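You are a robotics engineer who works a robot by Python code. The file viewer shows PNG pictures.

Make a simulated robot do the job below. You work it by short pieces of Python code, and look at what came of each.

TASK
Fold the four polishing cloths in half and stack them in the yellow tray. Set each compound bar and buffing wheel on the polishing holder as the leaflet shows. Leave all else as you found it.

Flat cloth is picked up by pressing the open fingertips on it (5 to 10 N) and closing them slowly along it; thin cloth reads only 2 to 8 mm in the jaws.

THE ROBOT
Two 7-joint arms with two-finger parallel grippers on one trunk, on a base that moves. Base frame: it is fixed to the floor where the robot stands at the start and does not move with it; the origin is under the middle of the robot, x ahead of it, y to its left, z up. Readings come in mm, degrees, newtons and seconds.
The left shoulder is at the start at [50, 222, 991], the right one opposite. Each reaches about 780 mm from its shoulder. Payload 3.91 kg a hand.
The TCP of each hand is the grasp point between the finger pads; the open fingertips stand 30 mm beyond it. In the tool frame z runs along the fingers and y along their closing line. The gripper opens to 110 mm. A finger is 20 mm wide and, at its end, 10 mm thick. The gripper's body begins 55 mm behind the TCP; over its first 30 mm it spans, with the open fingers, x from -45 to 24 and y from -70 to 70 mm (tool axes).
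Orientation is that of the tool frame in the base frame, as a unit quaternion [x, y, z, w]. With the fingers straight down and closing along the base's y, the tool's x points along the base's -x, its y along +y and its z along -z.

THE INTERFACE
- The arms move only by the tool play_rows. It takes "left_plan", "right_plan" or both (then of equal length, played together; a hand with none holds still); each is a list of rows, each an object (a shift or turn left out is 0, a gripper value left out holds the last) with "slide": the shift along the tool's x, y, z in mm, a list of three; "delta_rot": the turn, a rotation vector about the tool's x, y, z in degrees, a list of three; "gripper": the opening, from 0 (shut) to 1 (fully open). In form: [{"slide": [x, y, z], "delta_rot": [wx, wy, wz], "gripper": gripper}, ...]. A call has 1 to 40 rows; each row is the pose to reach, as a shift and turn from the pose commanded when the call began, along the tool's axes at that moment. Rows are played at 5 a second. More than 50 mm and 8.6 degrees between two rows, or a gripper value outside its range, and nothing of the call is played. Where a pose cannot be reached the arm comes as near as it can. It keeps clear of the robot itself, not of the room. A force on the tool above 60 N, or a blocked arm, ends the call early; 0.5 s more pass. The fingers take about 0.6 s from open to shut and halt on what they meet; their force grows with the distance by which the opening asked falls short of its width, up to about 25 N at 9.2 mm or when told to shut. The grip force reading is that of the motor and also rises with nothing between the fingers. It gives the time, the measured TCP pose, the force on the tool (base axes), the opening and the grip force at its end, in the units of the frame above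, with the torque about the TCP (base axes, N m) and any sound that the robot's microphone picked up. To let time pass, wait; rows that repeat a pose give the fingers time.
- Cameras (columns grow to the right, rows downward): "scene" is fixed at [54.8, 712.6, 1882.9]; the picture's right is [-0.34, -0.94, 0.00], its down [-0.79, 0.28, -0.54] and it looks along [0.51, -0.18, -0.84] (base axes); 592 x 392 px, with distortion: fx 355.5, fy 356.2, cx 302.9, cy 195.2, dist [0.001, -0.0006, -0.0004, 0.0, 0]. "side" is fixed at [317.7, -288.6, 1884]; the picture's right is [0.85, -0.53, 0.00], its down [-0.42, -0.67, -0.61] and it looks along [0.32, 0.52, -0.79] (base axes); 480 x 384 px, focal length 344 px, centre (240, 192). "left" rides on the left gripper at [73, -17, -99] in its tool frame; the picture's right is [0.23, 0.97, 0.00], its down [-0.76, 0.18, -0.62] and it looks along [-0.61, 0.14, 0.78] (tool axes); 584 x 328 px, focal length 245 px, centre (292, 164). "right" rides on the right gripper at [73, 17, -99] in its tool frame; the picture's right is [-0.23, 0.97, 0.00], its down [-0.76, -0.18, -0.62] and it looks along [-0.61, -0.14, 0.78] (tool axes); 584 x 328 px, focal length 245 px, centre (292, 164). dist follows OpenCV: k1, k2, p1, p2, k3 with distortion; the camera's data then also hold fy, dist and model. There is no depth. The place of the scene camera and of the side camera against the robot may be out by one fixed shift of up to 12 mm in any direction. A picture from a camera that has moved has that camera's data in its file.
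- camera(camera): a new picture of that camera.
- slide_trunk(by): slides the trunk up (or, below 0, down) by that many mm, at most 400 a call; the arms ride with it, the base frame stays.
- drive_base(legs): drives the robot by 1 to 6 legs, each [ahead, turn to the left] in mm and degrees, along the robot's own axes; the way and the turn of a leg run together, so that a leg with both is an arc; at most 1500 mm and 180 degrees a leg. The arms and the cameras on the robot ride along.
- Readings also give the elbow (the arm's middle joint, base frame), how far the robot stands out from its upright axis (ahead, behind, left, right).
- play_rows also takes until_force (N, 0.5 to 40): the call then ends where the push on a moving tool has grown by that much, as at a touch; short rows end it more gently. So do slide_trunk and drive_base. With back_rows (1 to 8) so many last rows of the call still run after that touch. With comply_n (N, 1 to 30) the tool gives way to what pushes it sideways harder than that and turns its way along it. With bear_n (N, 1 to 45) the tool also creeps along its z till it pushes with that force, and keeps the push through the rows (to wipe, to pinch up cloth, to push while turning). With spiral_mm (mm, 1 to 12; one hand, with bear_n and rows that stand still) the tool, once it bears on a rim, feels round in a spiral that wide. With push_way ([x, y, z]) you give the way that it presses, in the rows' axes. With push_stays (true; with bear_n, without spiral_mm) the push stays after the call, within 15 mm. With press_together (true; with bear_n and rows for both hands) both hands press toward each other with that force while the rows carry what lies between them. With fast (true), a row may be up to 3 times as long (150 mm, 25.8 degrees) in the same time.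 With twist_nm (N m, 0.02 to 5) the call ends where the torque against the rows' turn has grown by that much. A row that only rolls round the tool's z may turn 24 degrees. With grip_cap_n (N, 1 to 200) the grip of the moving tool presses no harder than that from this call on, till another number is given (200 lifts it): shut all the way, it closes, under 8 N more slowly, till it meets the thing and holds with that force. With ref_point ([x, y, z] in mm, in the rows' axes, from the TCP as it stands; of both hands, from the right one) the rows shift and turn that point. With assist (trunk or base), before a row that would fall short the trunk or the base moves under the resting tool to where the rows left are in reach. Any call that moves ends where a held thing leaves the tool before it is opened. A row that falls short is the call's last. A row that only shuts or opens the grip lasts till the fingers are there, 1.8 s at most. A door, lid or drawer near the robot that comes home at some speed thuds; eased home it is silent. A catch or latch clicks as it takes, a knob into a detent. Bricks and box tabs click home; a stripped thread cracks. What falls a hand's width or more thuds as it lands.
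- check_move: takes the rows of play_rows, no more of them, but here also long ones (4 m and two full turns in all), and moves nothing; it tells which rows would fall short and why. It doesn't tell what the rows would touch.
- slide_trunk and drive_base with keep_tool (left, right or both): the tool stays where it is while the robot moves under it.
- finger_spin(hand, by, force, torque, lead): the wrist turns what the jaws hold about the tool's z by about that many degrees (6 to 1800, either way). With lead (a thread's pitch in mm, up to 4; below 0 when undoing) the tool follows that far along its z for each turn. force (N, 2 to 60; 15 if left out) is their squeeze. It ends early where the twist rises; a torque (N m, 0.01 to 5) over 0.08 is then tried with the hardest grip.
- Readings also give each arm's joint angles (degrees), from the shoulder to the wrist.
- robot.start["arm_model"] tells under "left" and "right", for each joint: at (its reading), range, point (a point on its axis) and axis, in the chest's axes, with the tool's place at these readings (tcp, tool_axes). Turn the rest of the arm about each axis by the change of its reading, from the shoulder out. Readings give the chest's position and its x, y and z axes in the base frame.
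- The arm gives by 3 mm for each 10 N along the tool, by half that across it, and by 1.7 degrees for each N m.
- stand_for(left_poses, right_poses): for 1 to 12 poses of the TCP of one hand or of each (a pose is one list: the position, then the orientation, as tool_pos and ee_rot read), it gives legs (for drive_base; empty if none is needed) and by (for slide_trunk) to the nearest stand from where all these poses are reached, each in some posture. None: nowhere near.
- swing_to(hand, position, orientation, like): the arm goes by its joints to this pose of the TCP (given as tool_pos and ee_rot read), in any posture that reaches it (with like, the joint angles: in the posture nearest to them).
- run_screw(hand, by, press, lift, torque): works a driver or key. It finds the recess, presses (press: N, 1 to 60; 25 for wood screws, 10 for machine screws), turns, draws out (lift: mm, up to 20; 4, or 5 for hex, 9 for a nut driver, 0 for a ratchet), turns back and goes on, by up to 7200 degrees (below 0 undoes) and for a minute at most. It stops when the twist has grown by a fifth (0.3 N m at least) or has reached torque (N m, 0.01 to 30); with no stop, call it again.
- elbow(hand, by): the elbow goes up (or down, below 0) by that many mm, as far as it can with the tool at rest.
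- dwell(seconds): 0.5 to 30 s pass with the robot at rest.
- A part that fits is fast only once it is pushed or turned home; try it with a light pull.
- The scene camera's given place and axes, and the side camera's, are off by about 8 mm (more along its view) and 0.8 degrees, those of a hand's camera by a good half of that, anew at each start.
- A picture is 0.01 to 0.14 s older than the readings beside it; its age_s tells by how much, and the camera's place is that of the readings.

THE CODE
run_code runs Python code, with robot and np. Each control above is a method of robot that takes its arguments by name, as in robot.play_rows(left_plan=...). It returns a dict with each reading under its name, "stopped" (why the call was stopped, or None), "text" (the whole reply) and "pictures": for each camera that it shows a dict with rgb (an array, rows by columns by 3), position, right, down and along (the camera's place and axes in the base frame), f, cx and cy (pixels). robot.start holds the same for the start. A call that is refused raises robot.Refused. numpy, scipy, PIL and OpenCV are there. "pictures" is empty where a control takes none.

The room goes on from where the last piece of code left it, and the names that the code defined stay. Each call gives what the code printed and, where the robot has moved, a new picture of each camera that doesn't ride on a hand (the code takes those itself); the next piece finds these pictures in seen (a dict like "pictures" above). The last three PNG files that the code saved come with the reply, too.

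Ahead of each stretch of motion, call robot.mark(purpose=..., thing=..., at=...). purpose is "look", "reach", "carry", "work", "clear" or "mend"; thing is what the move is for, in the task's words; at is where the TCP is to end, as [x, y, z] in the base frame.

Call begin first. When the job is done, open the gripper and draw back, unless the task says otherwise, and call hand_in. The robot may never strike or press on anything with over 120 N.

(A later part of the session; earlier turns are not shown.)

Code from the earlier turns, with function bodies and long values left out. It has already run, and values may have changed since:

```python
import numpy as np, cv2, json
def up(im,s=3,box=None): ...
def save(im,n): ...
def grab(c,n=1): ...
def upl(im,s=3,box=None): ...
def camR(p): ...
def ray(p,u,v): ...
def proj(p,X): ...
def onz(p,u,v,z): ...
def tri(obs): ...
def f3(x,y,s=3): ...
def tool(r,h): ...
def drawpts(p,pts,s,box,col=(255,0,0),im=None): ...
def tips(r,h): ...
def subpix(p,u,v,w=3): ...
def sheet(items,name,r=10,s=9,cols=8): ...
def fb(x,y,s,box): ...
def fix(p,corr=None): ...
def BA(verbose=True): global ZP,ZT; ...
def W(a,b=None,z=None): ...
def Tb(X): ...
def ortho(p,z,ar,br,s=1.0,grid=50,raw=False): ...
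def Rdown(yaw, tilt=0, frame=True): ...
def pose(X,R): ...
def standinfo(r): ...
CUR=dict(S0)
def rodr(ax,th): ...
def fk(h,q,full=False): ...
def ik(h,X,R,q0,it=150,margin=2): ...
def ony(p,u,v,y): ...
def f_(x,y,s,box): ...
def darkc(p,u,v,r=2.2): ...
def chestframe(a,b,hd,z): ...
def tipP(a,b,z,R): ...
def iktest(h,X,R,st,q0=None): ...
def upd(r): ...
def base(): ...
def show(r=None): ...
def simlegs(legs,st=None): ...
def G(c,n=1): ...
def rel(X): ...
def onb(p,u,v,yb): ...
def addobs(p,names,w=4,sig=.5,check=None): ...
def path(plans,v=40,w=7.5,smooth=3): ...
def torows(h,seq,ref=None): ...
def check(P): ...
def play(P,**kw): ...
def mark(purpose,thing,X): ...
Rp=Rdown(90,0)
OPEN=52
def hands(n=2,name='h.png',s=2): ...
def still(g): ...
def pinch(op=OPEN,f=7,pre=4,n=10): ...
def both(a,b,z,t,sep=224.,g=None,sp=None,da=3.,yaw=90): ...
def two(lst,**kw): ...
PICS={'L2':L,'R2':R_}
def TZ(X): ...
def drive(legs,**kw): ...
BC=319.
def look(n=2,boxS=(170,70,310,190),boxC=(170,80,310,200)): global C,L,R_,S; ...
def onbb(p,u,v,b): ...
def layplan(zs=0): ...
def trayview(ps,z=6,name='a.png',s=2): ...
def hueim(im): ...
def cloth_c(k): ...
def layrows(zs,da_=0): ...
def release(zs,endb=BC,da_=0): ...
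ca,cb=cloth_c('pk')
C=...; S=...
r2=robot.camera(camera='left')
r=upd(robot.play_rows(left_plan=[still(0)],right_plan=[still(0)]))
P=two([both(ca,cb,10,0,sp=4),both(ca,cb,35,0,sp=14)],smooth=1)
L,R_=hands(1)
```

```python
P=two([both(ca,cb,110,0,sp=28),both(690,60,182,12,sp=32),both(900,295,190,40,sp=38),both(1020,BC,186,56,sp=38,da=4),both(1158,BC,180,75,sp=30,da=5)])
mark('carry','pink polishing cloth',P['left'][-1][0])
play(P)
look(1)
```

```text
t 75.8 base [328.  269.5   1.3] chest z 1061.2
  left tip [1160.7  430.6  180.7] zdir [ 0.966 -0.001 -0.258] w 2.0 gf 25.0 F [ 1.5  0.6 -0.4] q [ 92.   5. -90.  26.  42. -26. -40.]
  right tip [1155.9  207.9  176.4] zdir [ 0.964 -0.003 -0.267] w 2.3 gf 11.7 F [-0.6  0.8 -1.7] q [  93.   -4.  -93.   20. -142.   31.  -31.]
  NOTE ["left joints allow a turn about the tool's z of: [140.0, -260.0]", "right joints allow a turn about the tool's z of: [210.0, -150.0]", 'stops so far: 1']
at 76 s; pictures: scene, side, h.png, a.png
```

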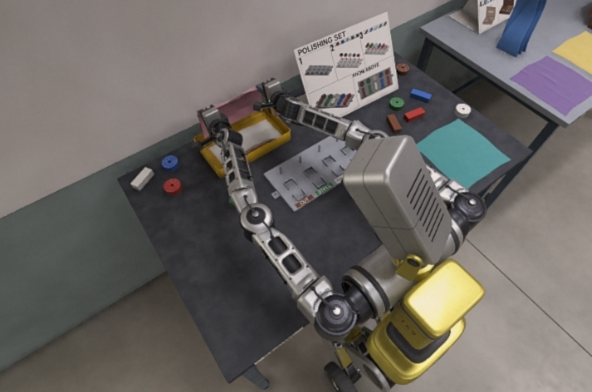

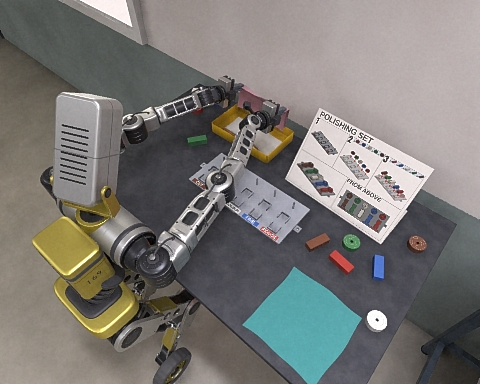

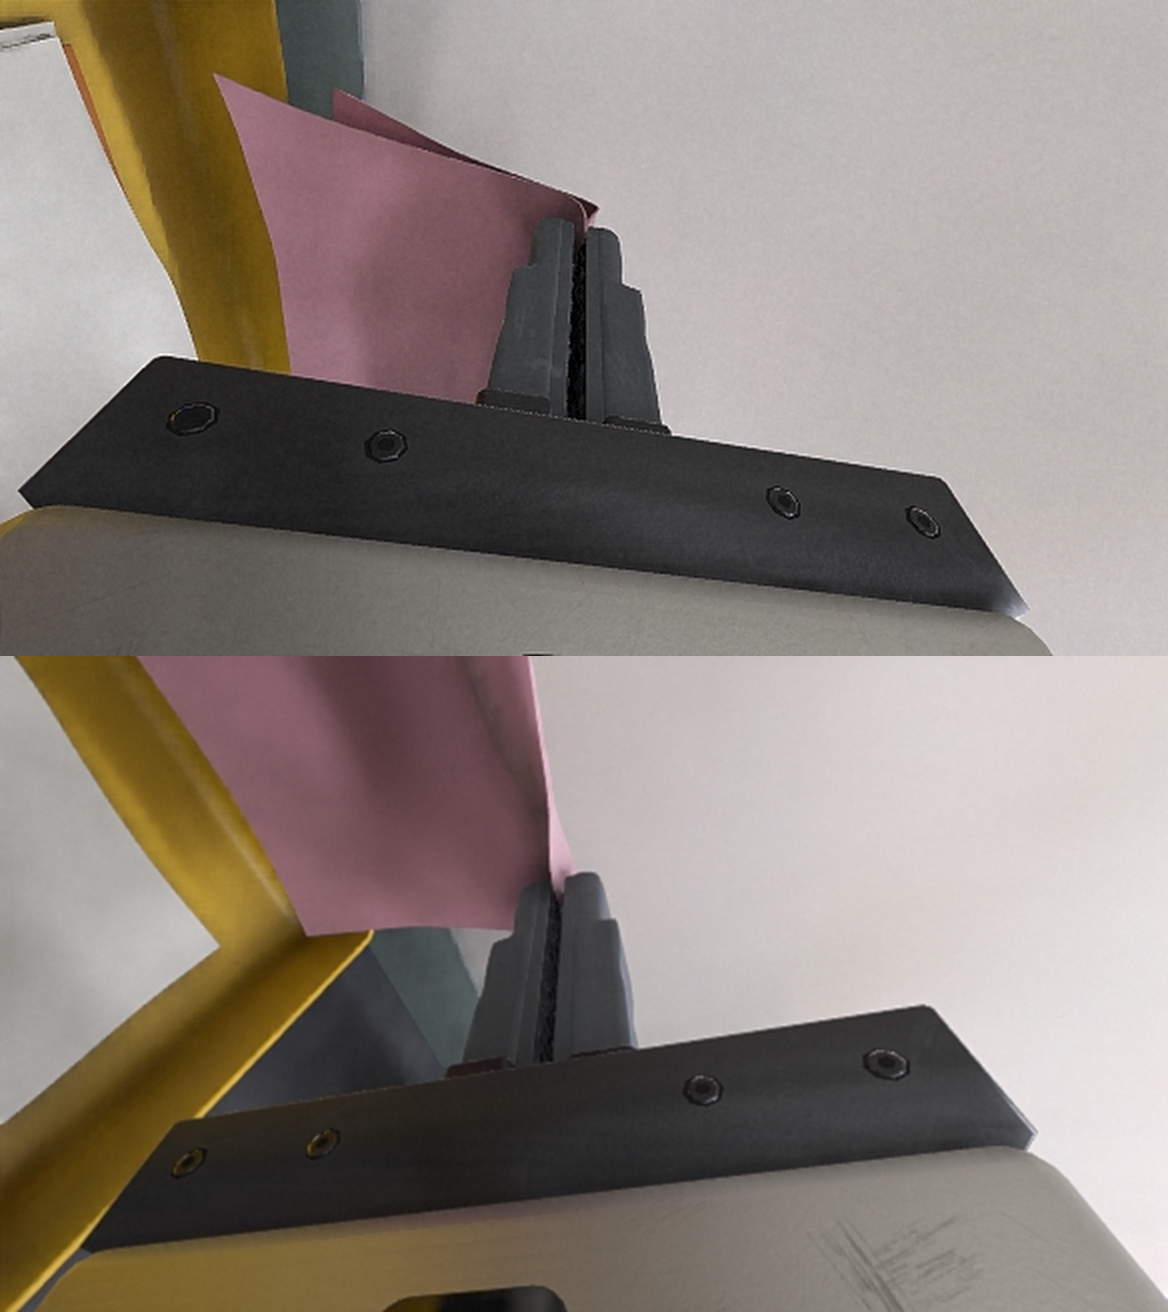

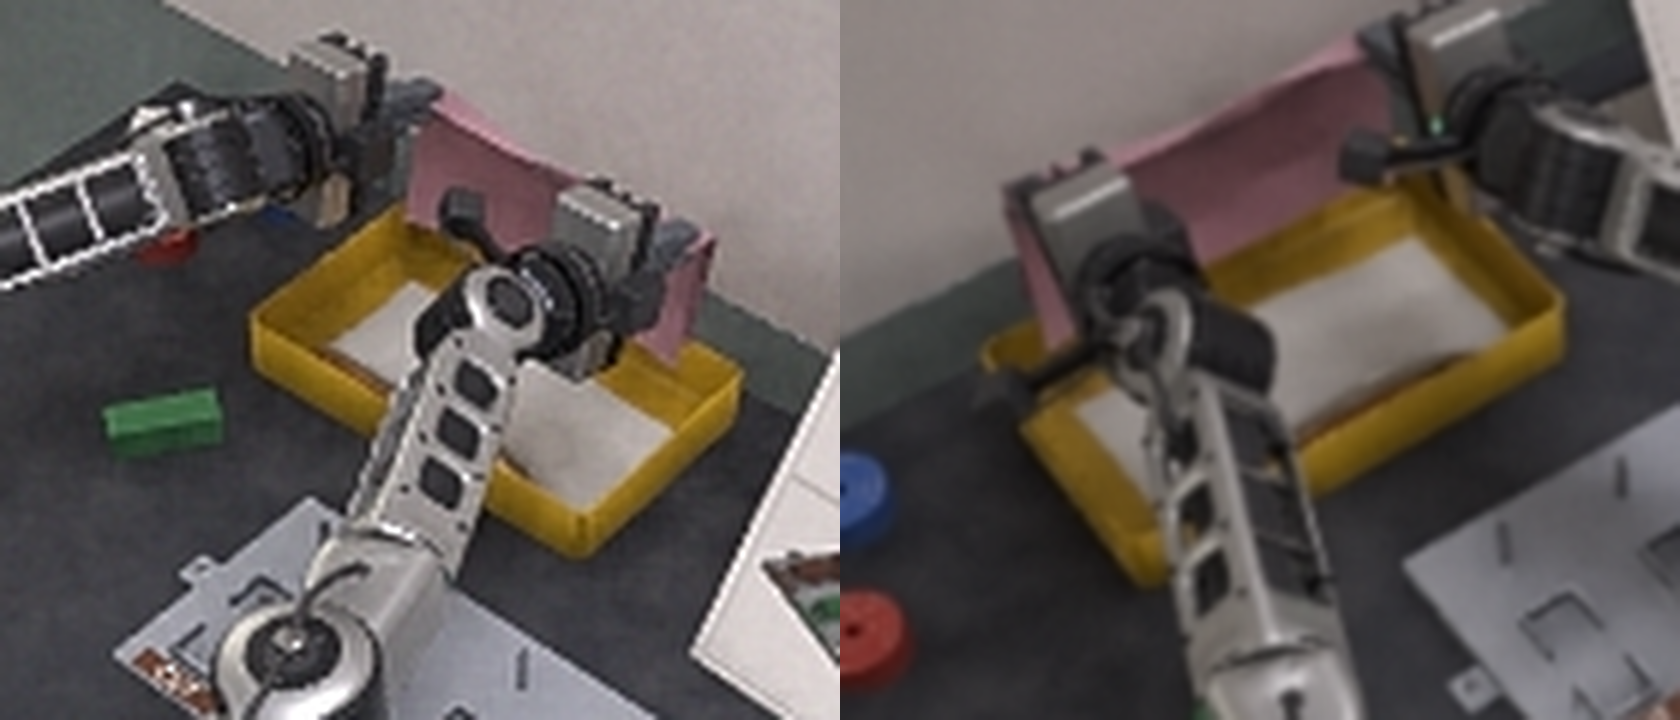

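```python
P=layrows(10,da_=1)
mark('carry','pink polishing cloth',P['left'][-1][0])
play(P)
look(2);trayview([L,R_,S,C],z=15,name='b.png')
```

```text
t 78.4 base [328.  269.5   1.3] chest z 1061.2
  left tip [1058.2  429.3   40.5] zdir [ 0.488  0.    -0.873] w 2.0 gf 24.7 F [1.  0.8 0.5] q [ 90.   3. -80.  23.  71. -66. -70.]
  right tip [1054.   206.2   40. ] zdir [ 0.494  0.006 -0.869] w 2.3 gf 11.9 F [ 0.  -1.4  0.1] q [  90.   -4.  -82.   20. -110.   66.  -63.]
  NOTE ["left joints allow a turn about the tool's z of: [100.0, -240.0]", "right joints allow a turn about the tool's z of: [230.0, -110.0]", 'stops so far: 1']
at 79 s; pictures: scene, side, h.png, a.png, b.png
```

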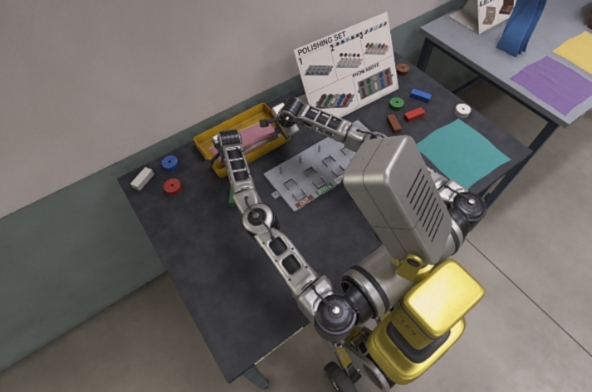

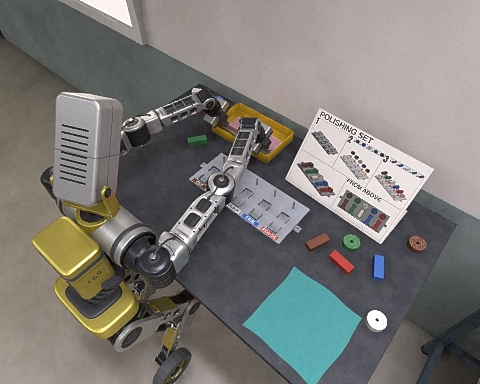

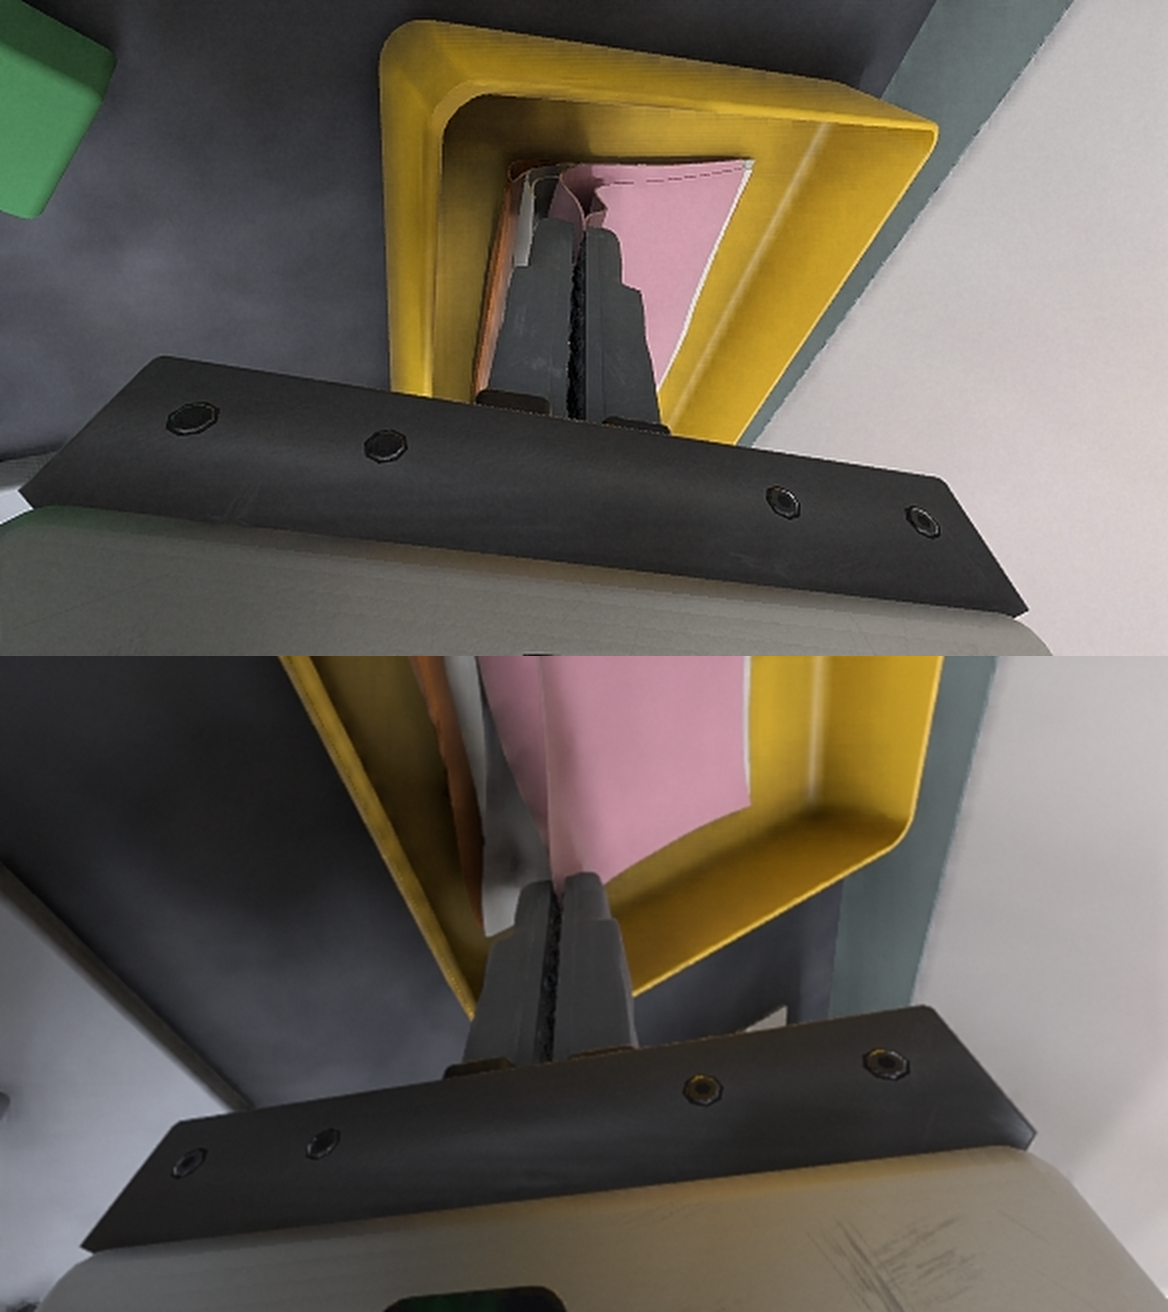

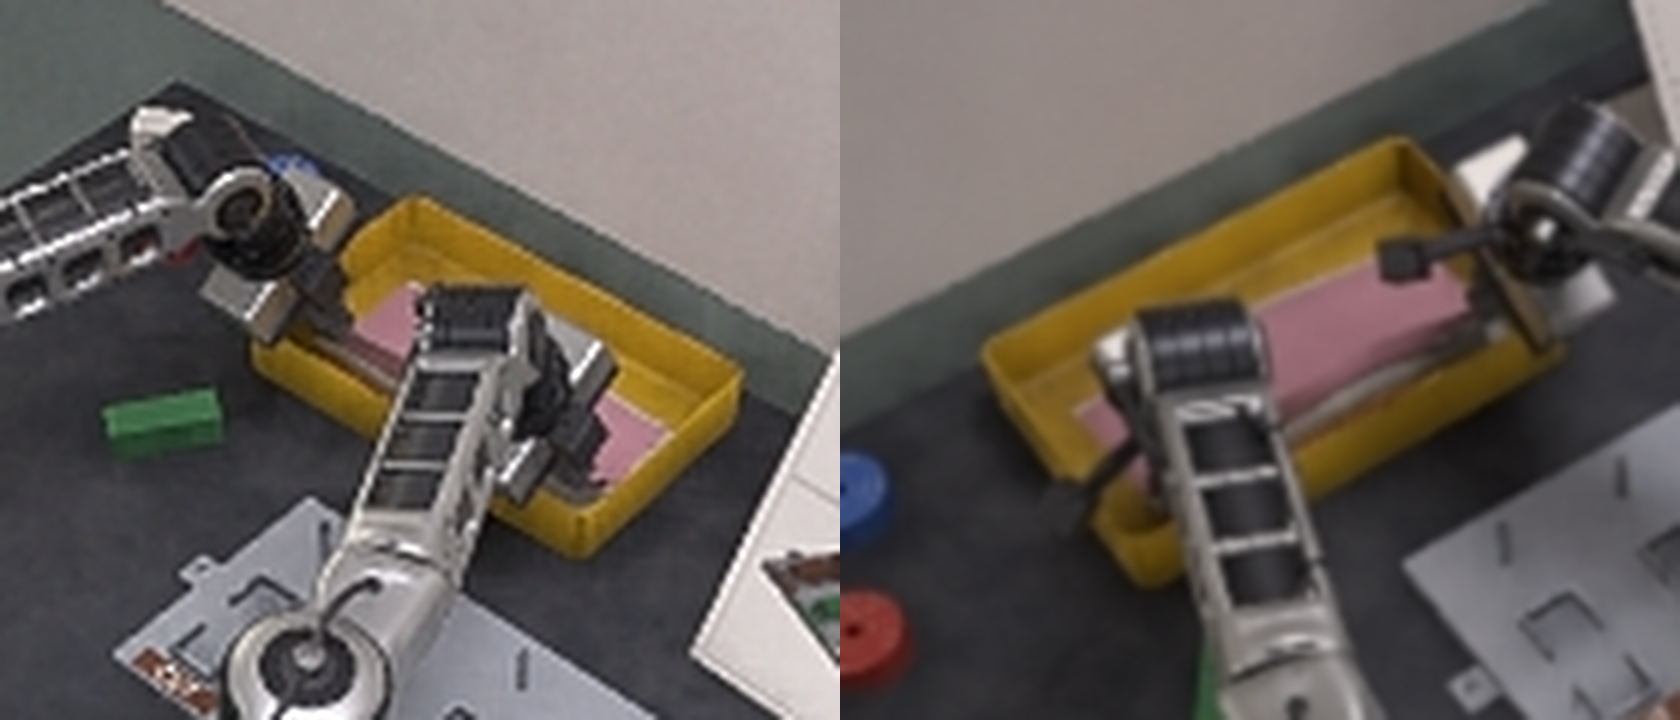

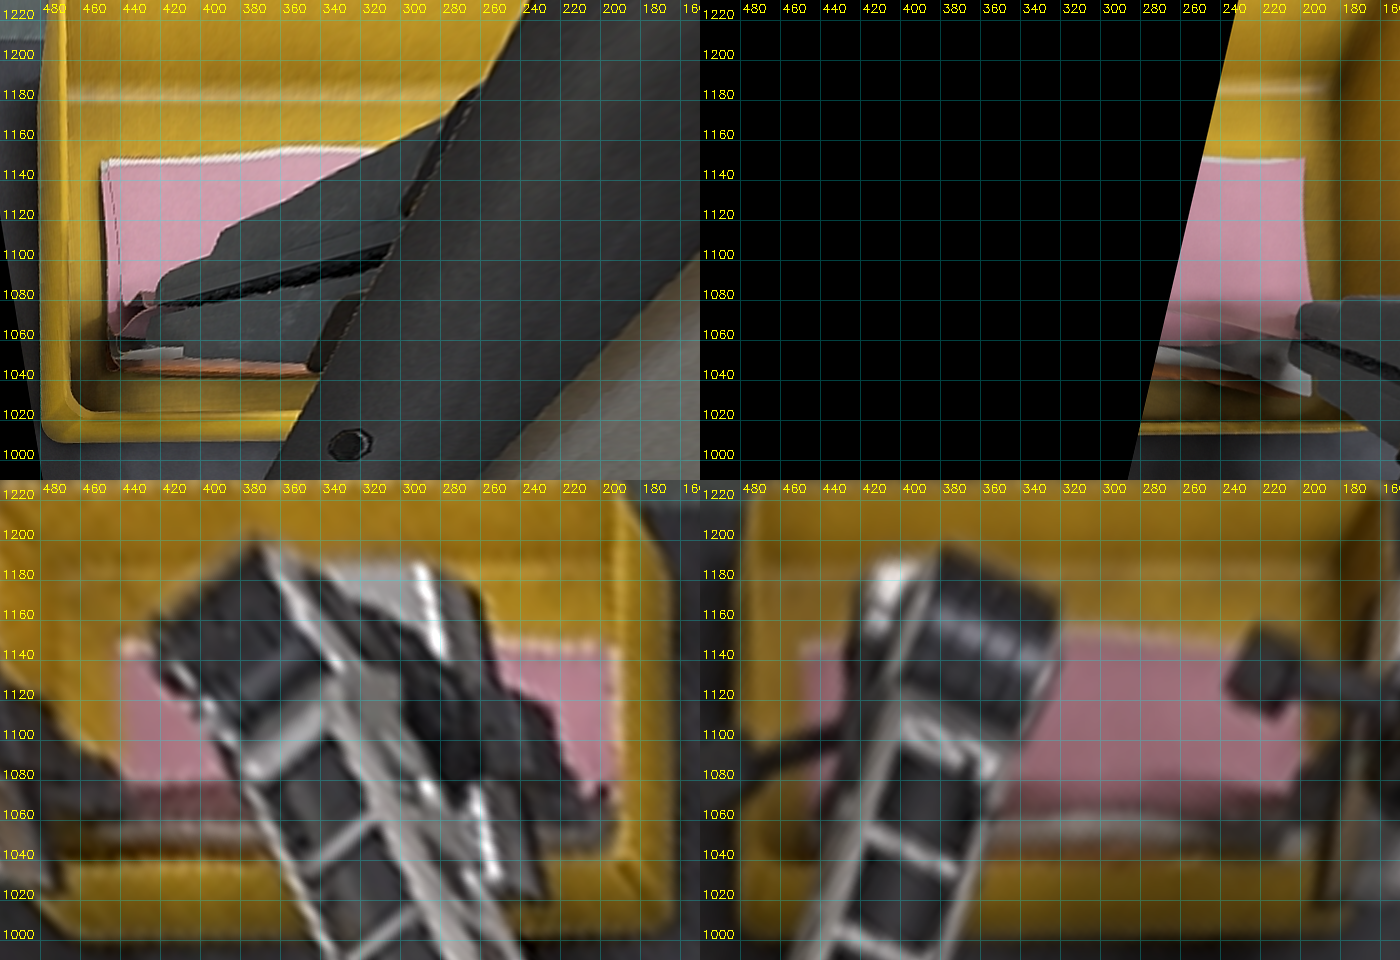

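```python
def rowsT(T,da=4):
    P={'left':[],'right':[]}
    for a,b,z,t,g in T:
        l,r=both(a,b,z,t,da=da)
        P['left'].append((l[0],l[1],g));P['right'].append((r[0],r[1],g))
    return P
P=rowsT([(1050,BC,41,28,0),(1046,BC,42,28,7),(1045,BC,44,28,14),(1038,BC,59,27,16),(1026,BC,80,25,17),(1002,BC-3,100,22,24),(968,BC-12,116,17,33),(928,BC-26,126,12,42),(885,BC-42,130,7,50),(850,BC-56,130,3,52),(832,BC-63,130,1,52)])
mark('clear','pink polishing cloth',P['left'][-1][0])
play(P)
look(2);PICS['L7']=L;PICS['R7']=R_
trayview([L,R_,S,C],z=18,name='b.png')
```

```text
t 81.3 base [328.  269.5   1.3] chest z 1061.5
  left tip [835.  369.  130.8] zdir [ 0.018 -0.004 -1.   ] w 53.1 gf 0.2 F [ 0.9  0.7 -1.6] q [ 102.   20.  -82.   73.   96. -104.  -36.]
  right tip [830.3 144.5 131.7] zdir [ 0.016  0.002 -1.   ] w 50.5 gf 0.1 F [ 0.4 -1.7 -0.5] q [104.  29. -84.  80. -81. 103. -36.]
  NOTE ["left joints allow a turn about the tool's z of: [130.0, -210.0]", "right joints allow a turn about the tool's z of: [210.0, -130.0]", 'stops so far: 1']
at 81 s; pictures: scene, side, h.png, a.png, b.png
```

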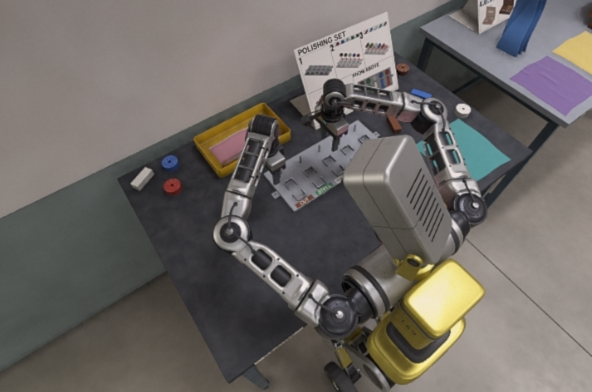

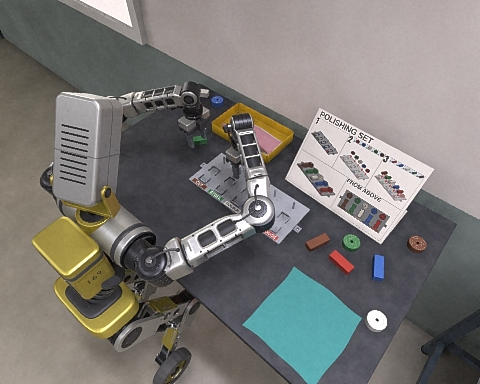

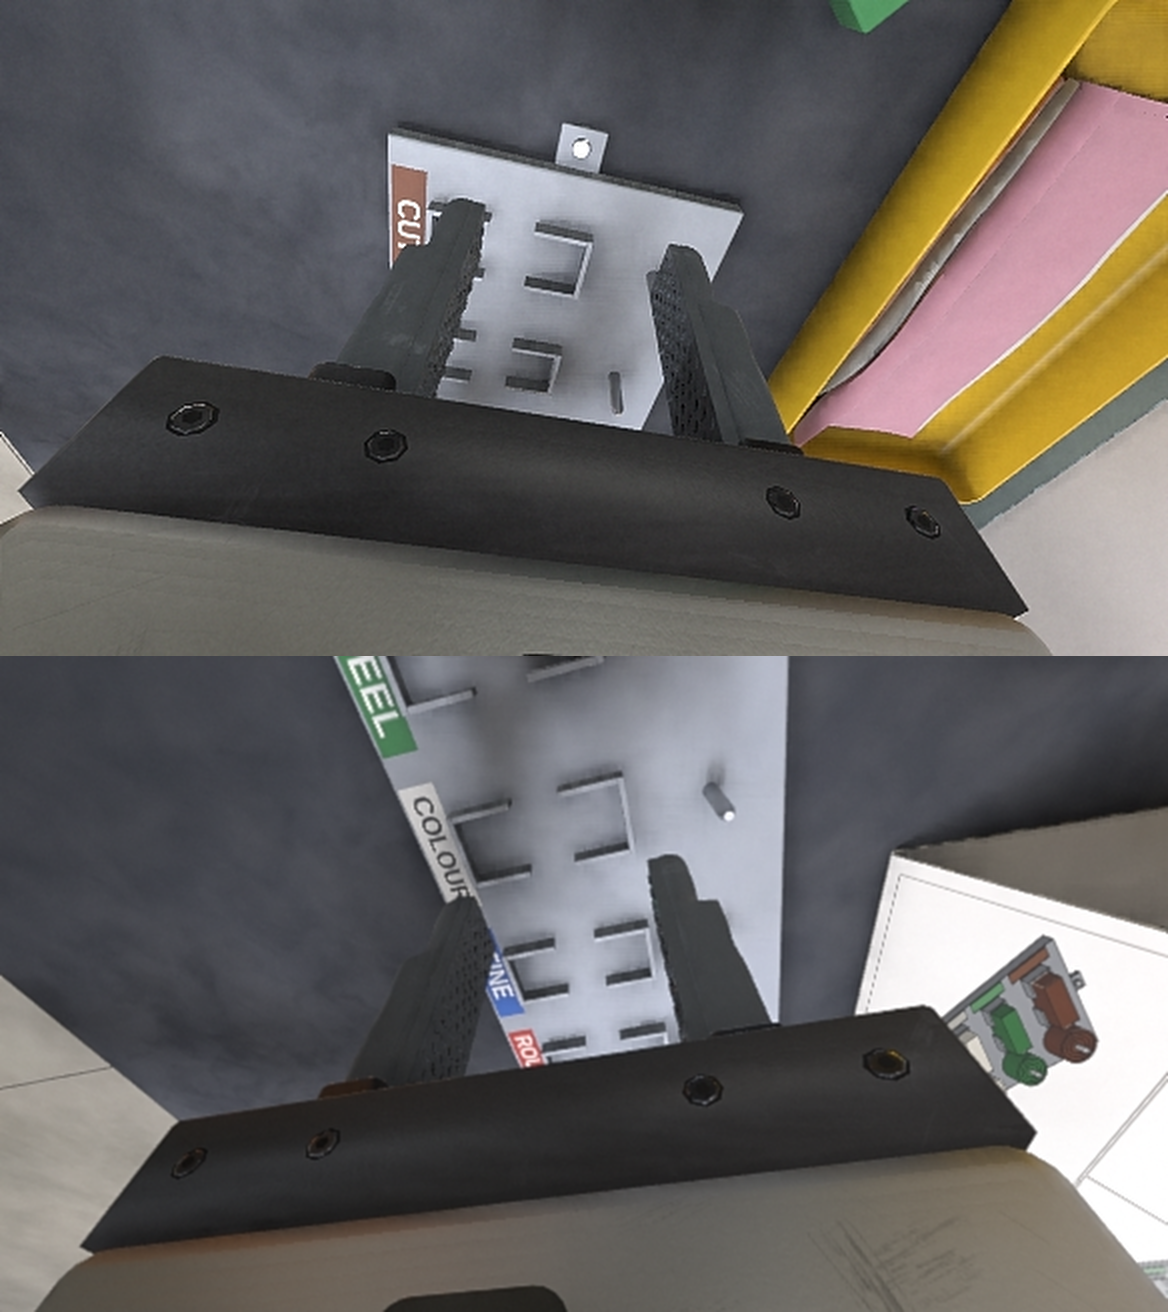

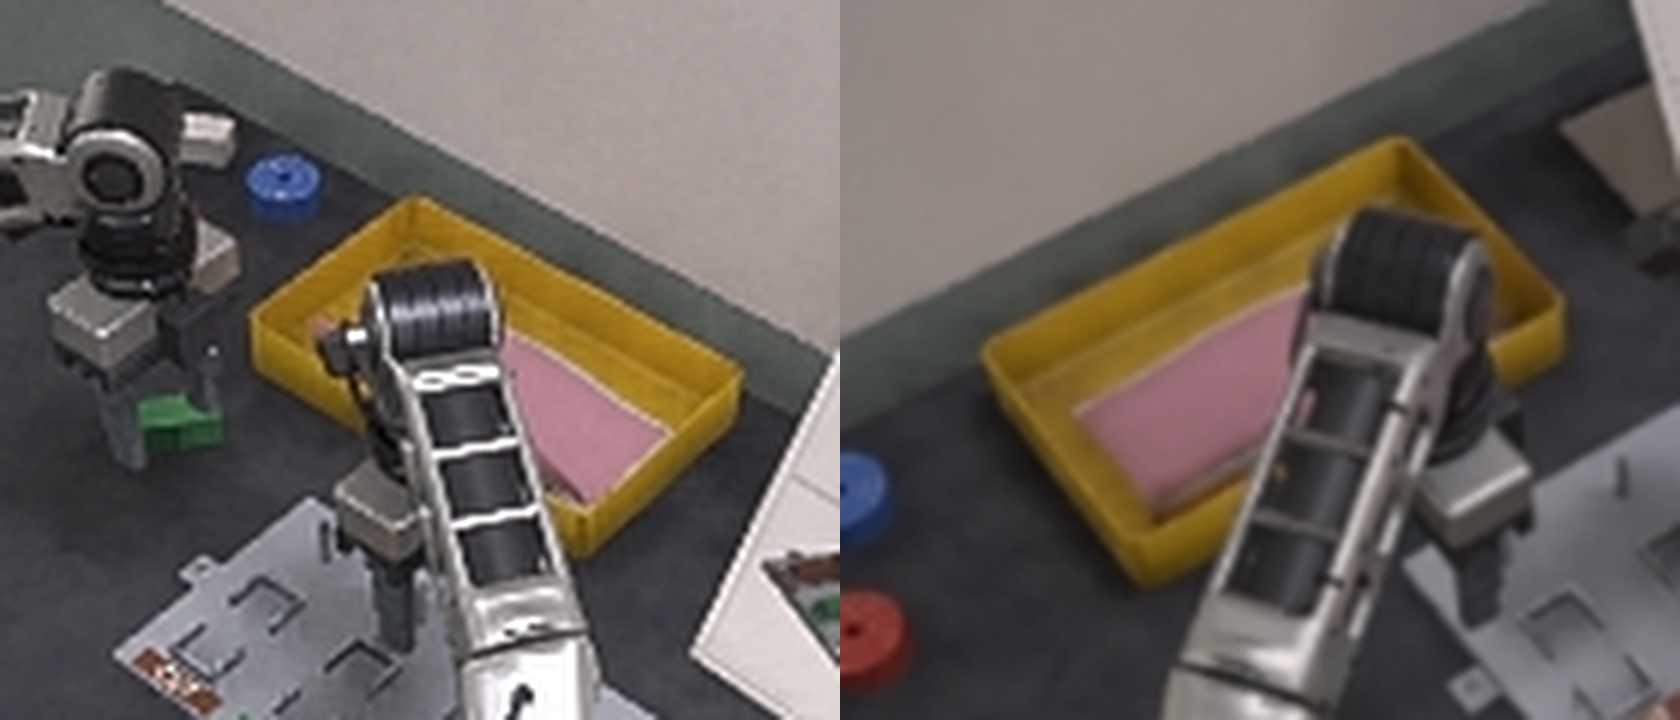

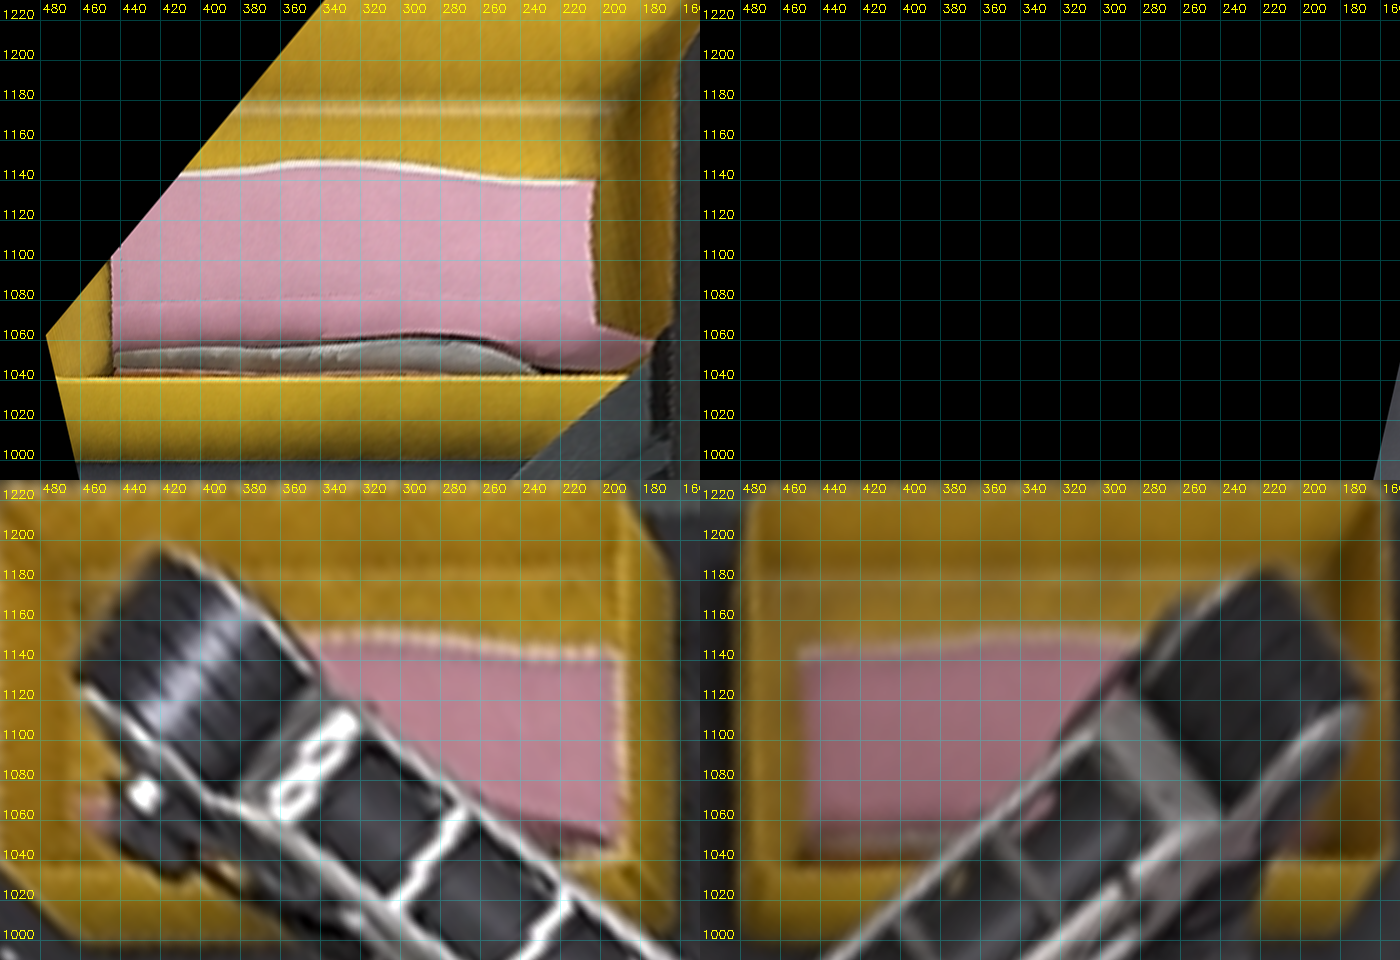

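```python
L=G('left',5);S=G('side',6);C=G('scene',6)
save(upl(L['rgb'],6,(380,10,584,260)),'a.png')
save(np.hstack([upl(S['rgb'],10,(215,105,295,165)),upl(C['rgb'],10,(190,110,270,170))]),'b.png')
X,e=tri([(fix(L),*f3(806,411,2)),(fix(S),*fb(597,503,6,(170,70)))]);print('fold right',TZ(X),e)
X,e=tri([(fix(L),*f3(1081,84,2)),(fix(C),*fb(1153-840,508,6,(170,80)))]);print('fold left',TZ(X),e)
X,e=tri([(fix(L),*f3(909,436,2)),(fix(S),*fb(667,436,6,(170,70)))]);print('edge right',TZ(X),e)
```

```text
fold right [1063.4  195.6    1.4] [3.3, 3.3]
fold left [1058.   443.9   11.6] [2.5, 2.5]
edge right [1147.1  196.2    9.4] [0.8, 0.8]
at 81 s; pictures: a.png, b.png
```

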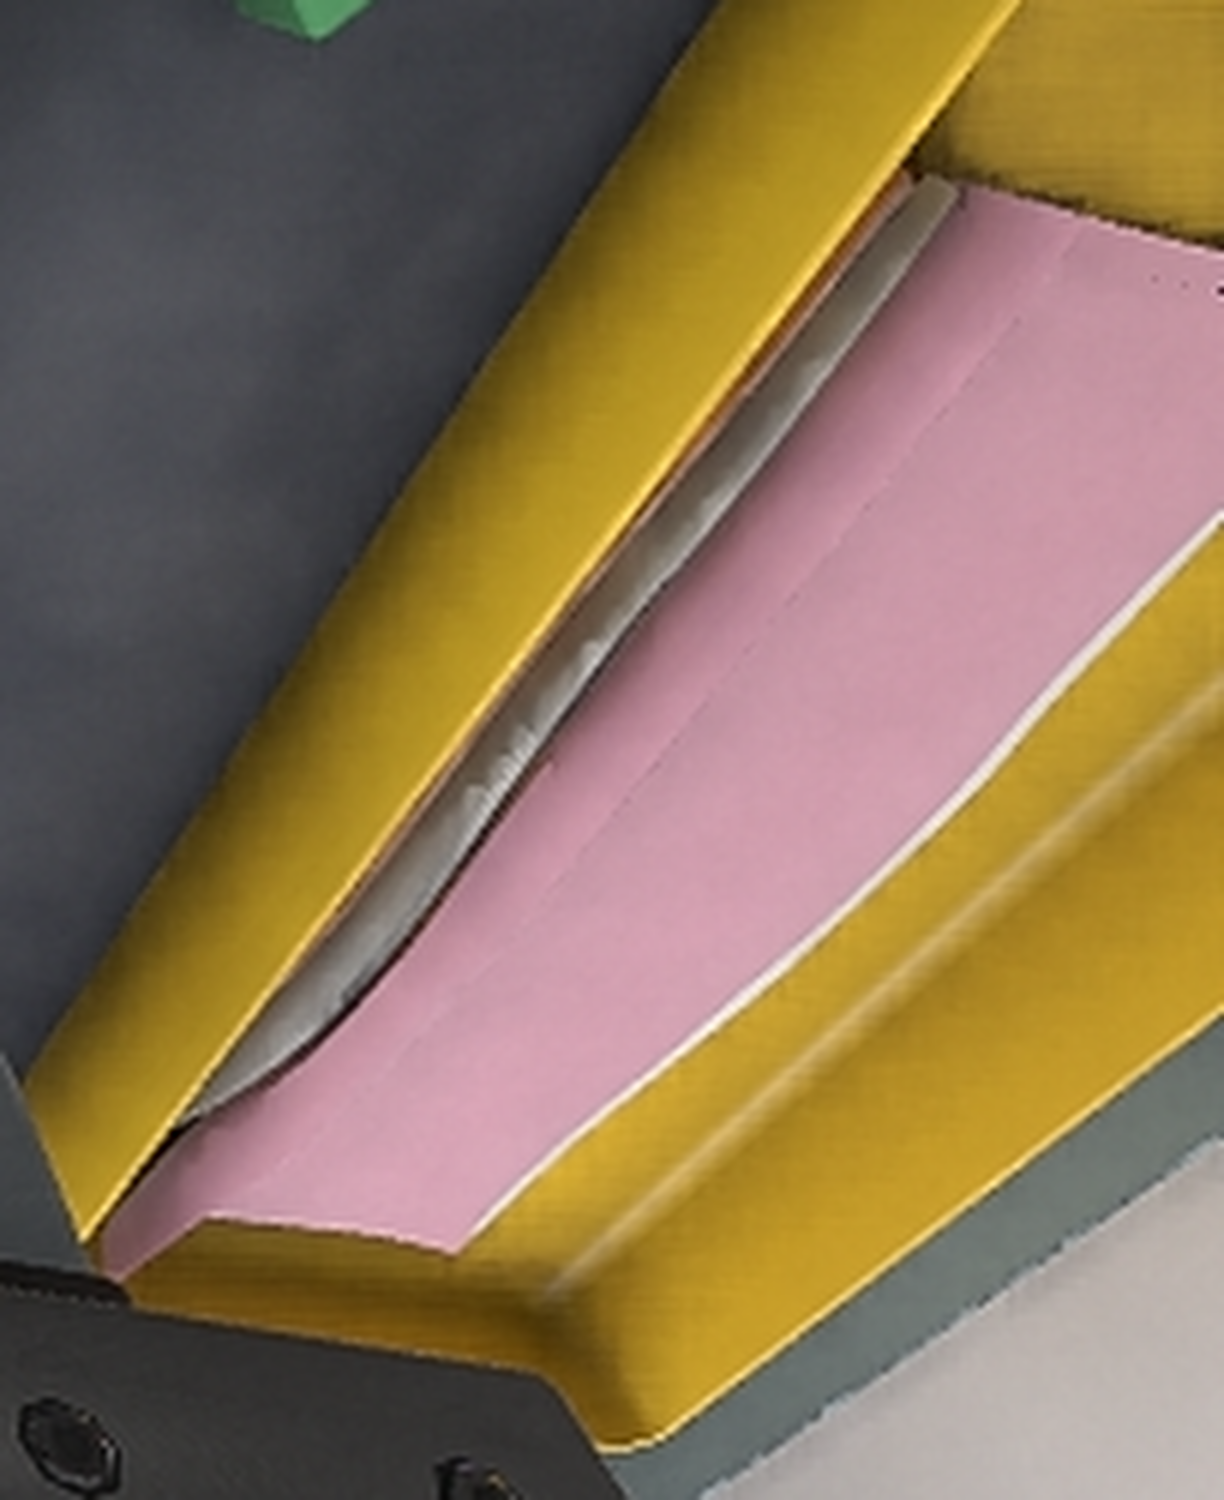

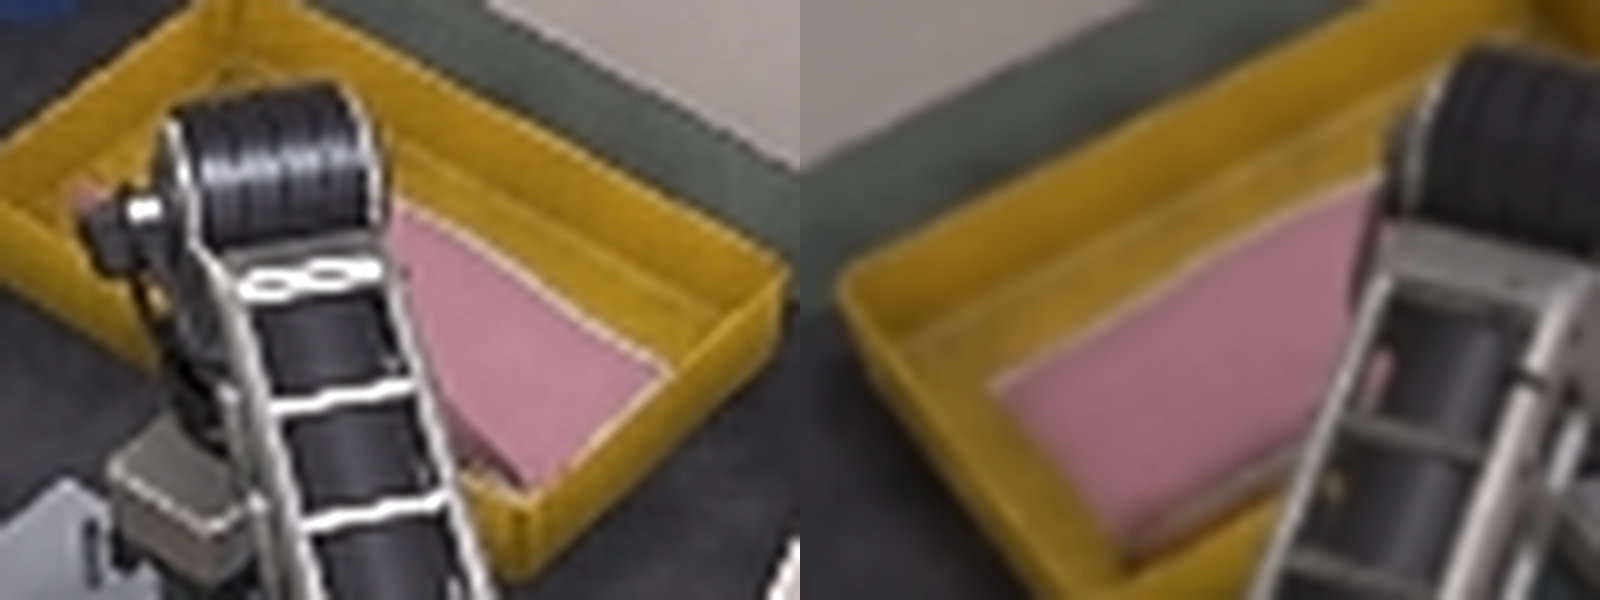

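```python
legs=[[-215,0],[0,-51.3],[168,17]]
e=simlegs(legs);print(e)
ca,cb=cloth_c('te')
for h,i in(('left',0),('right',1)):
    q=CUR[h+'_joint angles']
    for w_ in [both(ca,cb,3,0),both(ca,cb+20,180,0),both(ca+30,cb+130,180,5)]:
        r=iktest(h,w_[i][0],w_[i][1],(*e,1061.3),q);q=r[0];print(h,*r)
```

```text
(np.float64(238.43749242496136), np.float64(153.6811880111524), np.float64(-32.99999999999999))
left [ 90.8  -9.6 -89.2  54.3  90.3 -91.    6.9] 0.0 0.0 [340. 153.   4.] 539
left [ 108.7  -10.6  -79.2   46.9   99.  -107.6    3.6] 0.0 0.0 [323. 148.  96.] 553
left [ 107.5   13.8  -77.6   83.3  100.7 -109.2   15.3] 0.0 0.0 [329. 274.  92.] 464
right [  90.7   28.3  -89.2   44.1  -90.4   91.2 -107.2] 0.1 0.0 [ 321. -346.    4.] 558
right [ 108.3   19.3  -87.6   29.7  -88.7  109.2 -112. ] 0.1 0.0 [ 323. -302.   91.] 576
right [107.1  23.5 -82.7  59.4 -83.7 105.  -85.1] 0.1 0.0 [ 318. -323.   85.] 529
at 81 s; pictures: none, as the robot has not moved
```

```python
legs=[[-215,0],[0,-53],[180,20]];print(simlegs(legs))
mark('reach','teal polishing cloth',tipP(ca,cb+112,6,Rp))
drive(legs)
P=two([both(ca+8,cb+20,55,0,g=OPEN),both(ca,cb,25,0,g=OPEN,sp=26),both(ca,cb,6.5,0,sp=18)])
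check(P)
L,R_=hands(3);PICS['L8']=L;PICS['R8']=R_
S=G('side',6);C=G('scene',6);trayview([S,C],z=18,name='b.png')
```

```text
(np.float64(246.78755525765337), np.float64(145.45900472853185), np.float64(-31.7))
t 86.7 base [241.5 150.4 -31.9] chest z 1061.4
  left tip [722.1 -47.6 129.9] zdir [ 0.012 -0.01  -1.   ] w 53.1 gf 0.1 F [ 0.1  0.3 -0.7] q [ 102.   20.  -82.   73.   96. -104.  -36.]
  right tip [ 595.6 -233.1  131.7] zdir [ 0.008 -0.004 -1.   ] w 50.5 gf 0.0 F [1.9 0.  0.3] q [104.  28. -84.  79. -81. 104. -36.]
  took 5.4 ['stops so far: 1']
11 rows: every row is in reach
at 87 s; pictures: scene, side, h.png, b.png
```

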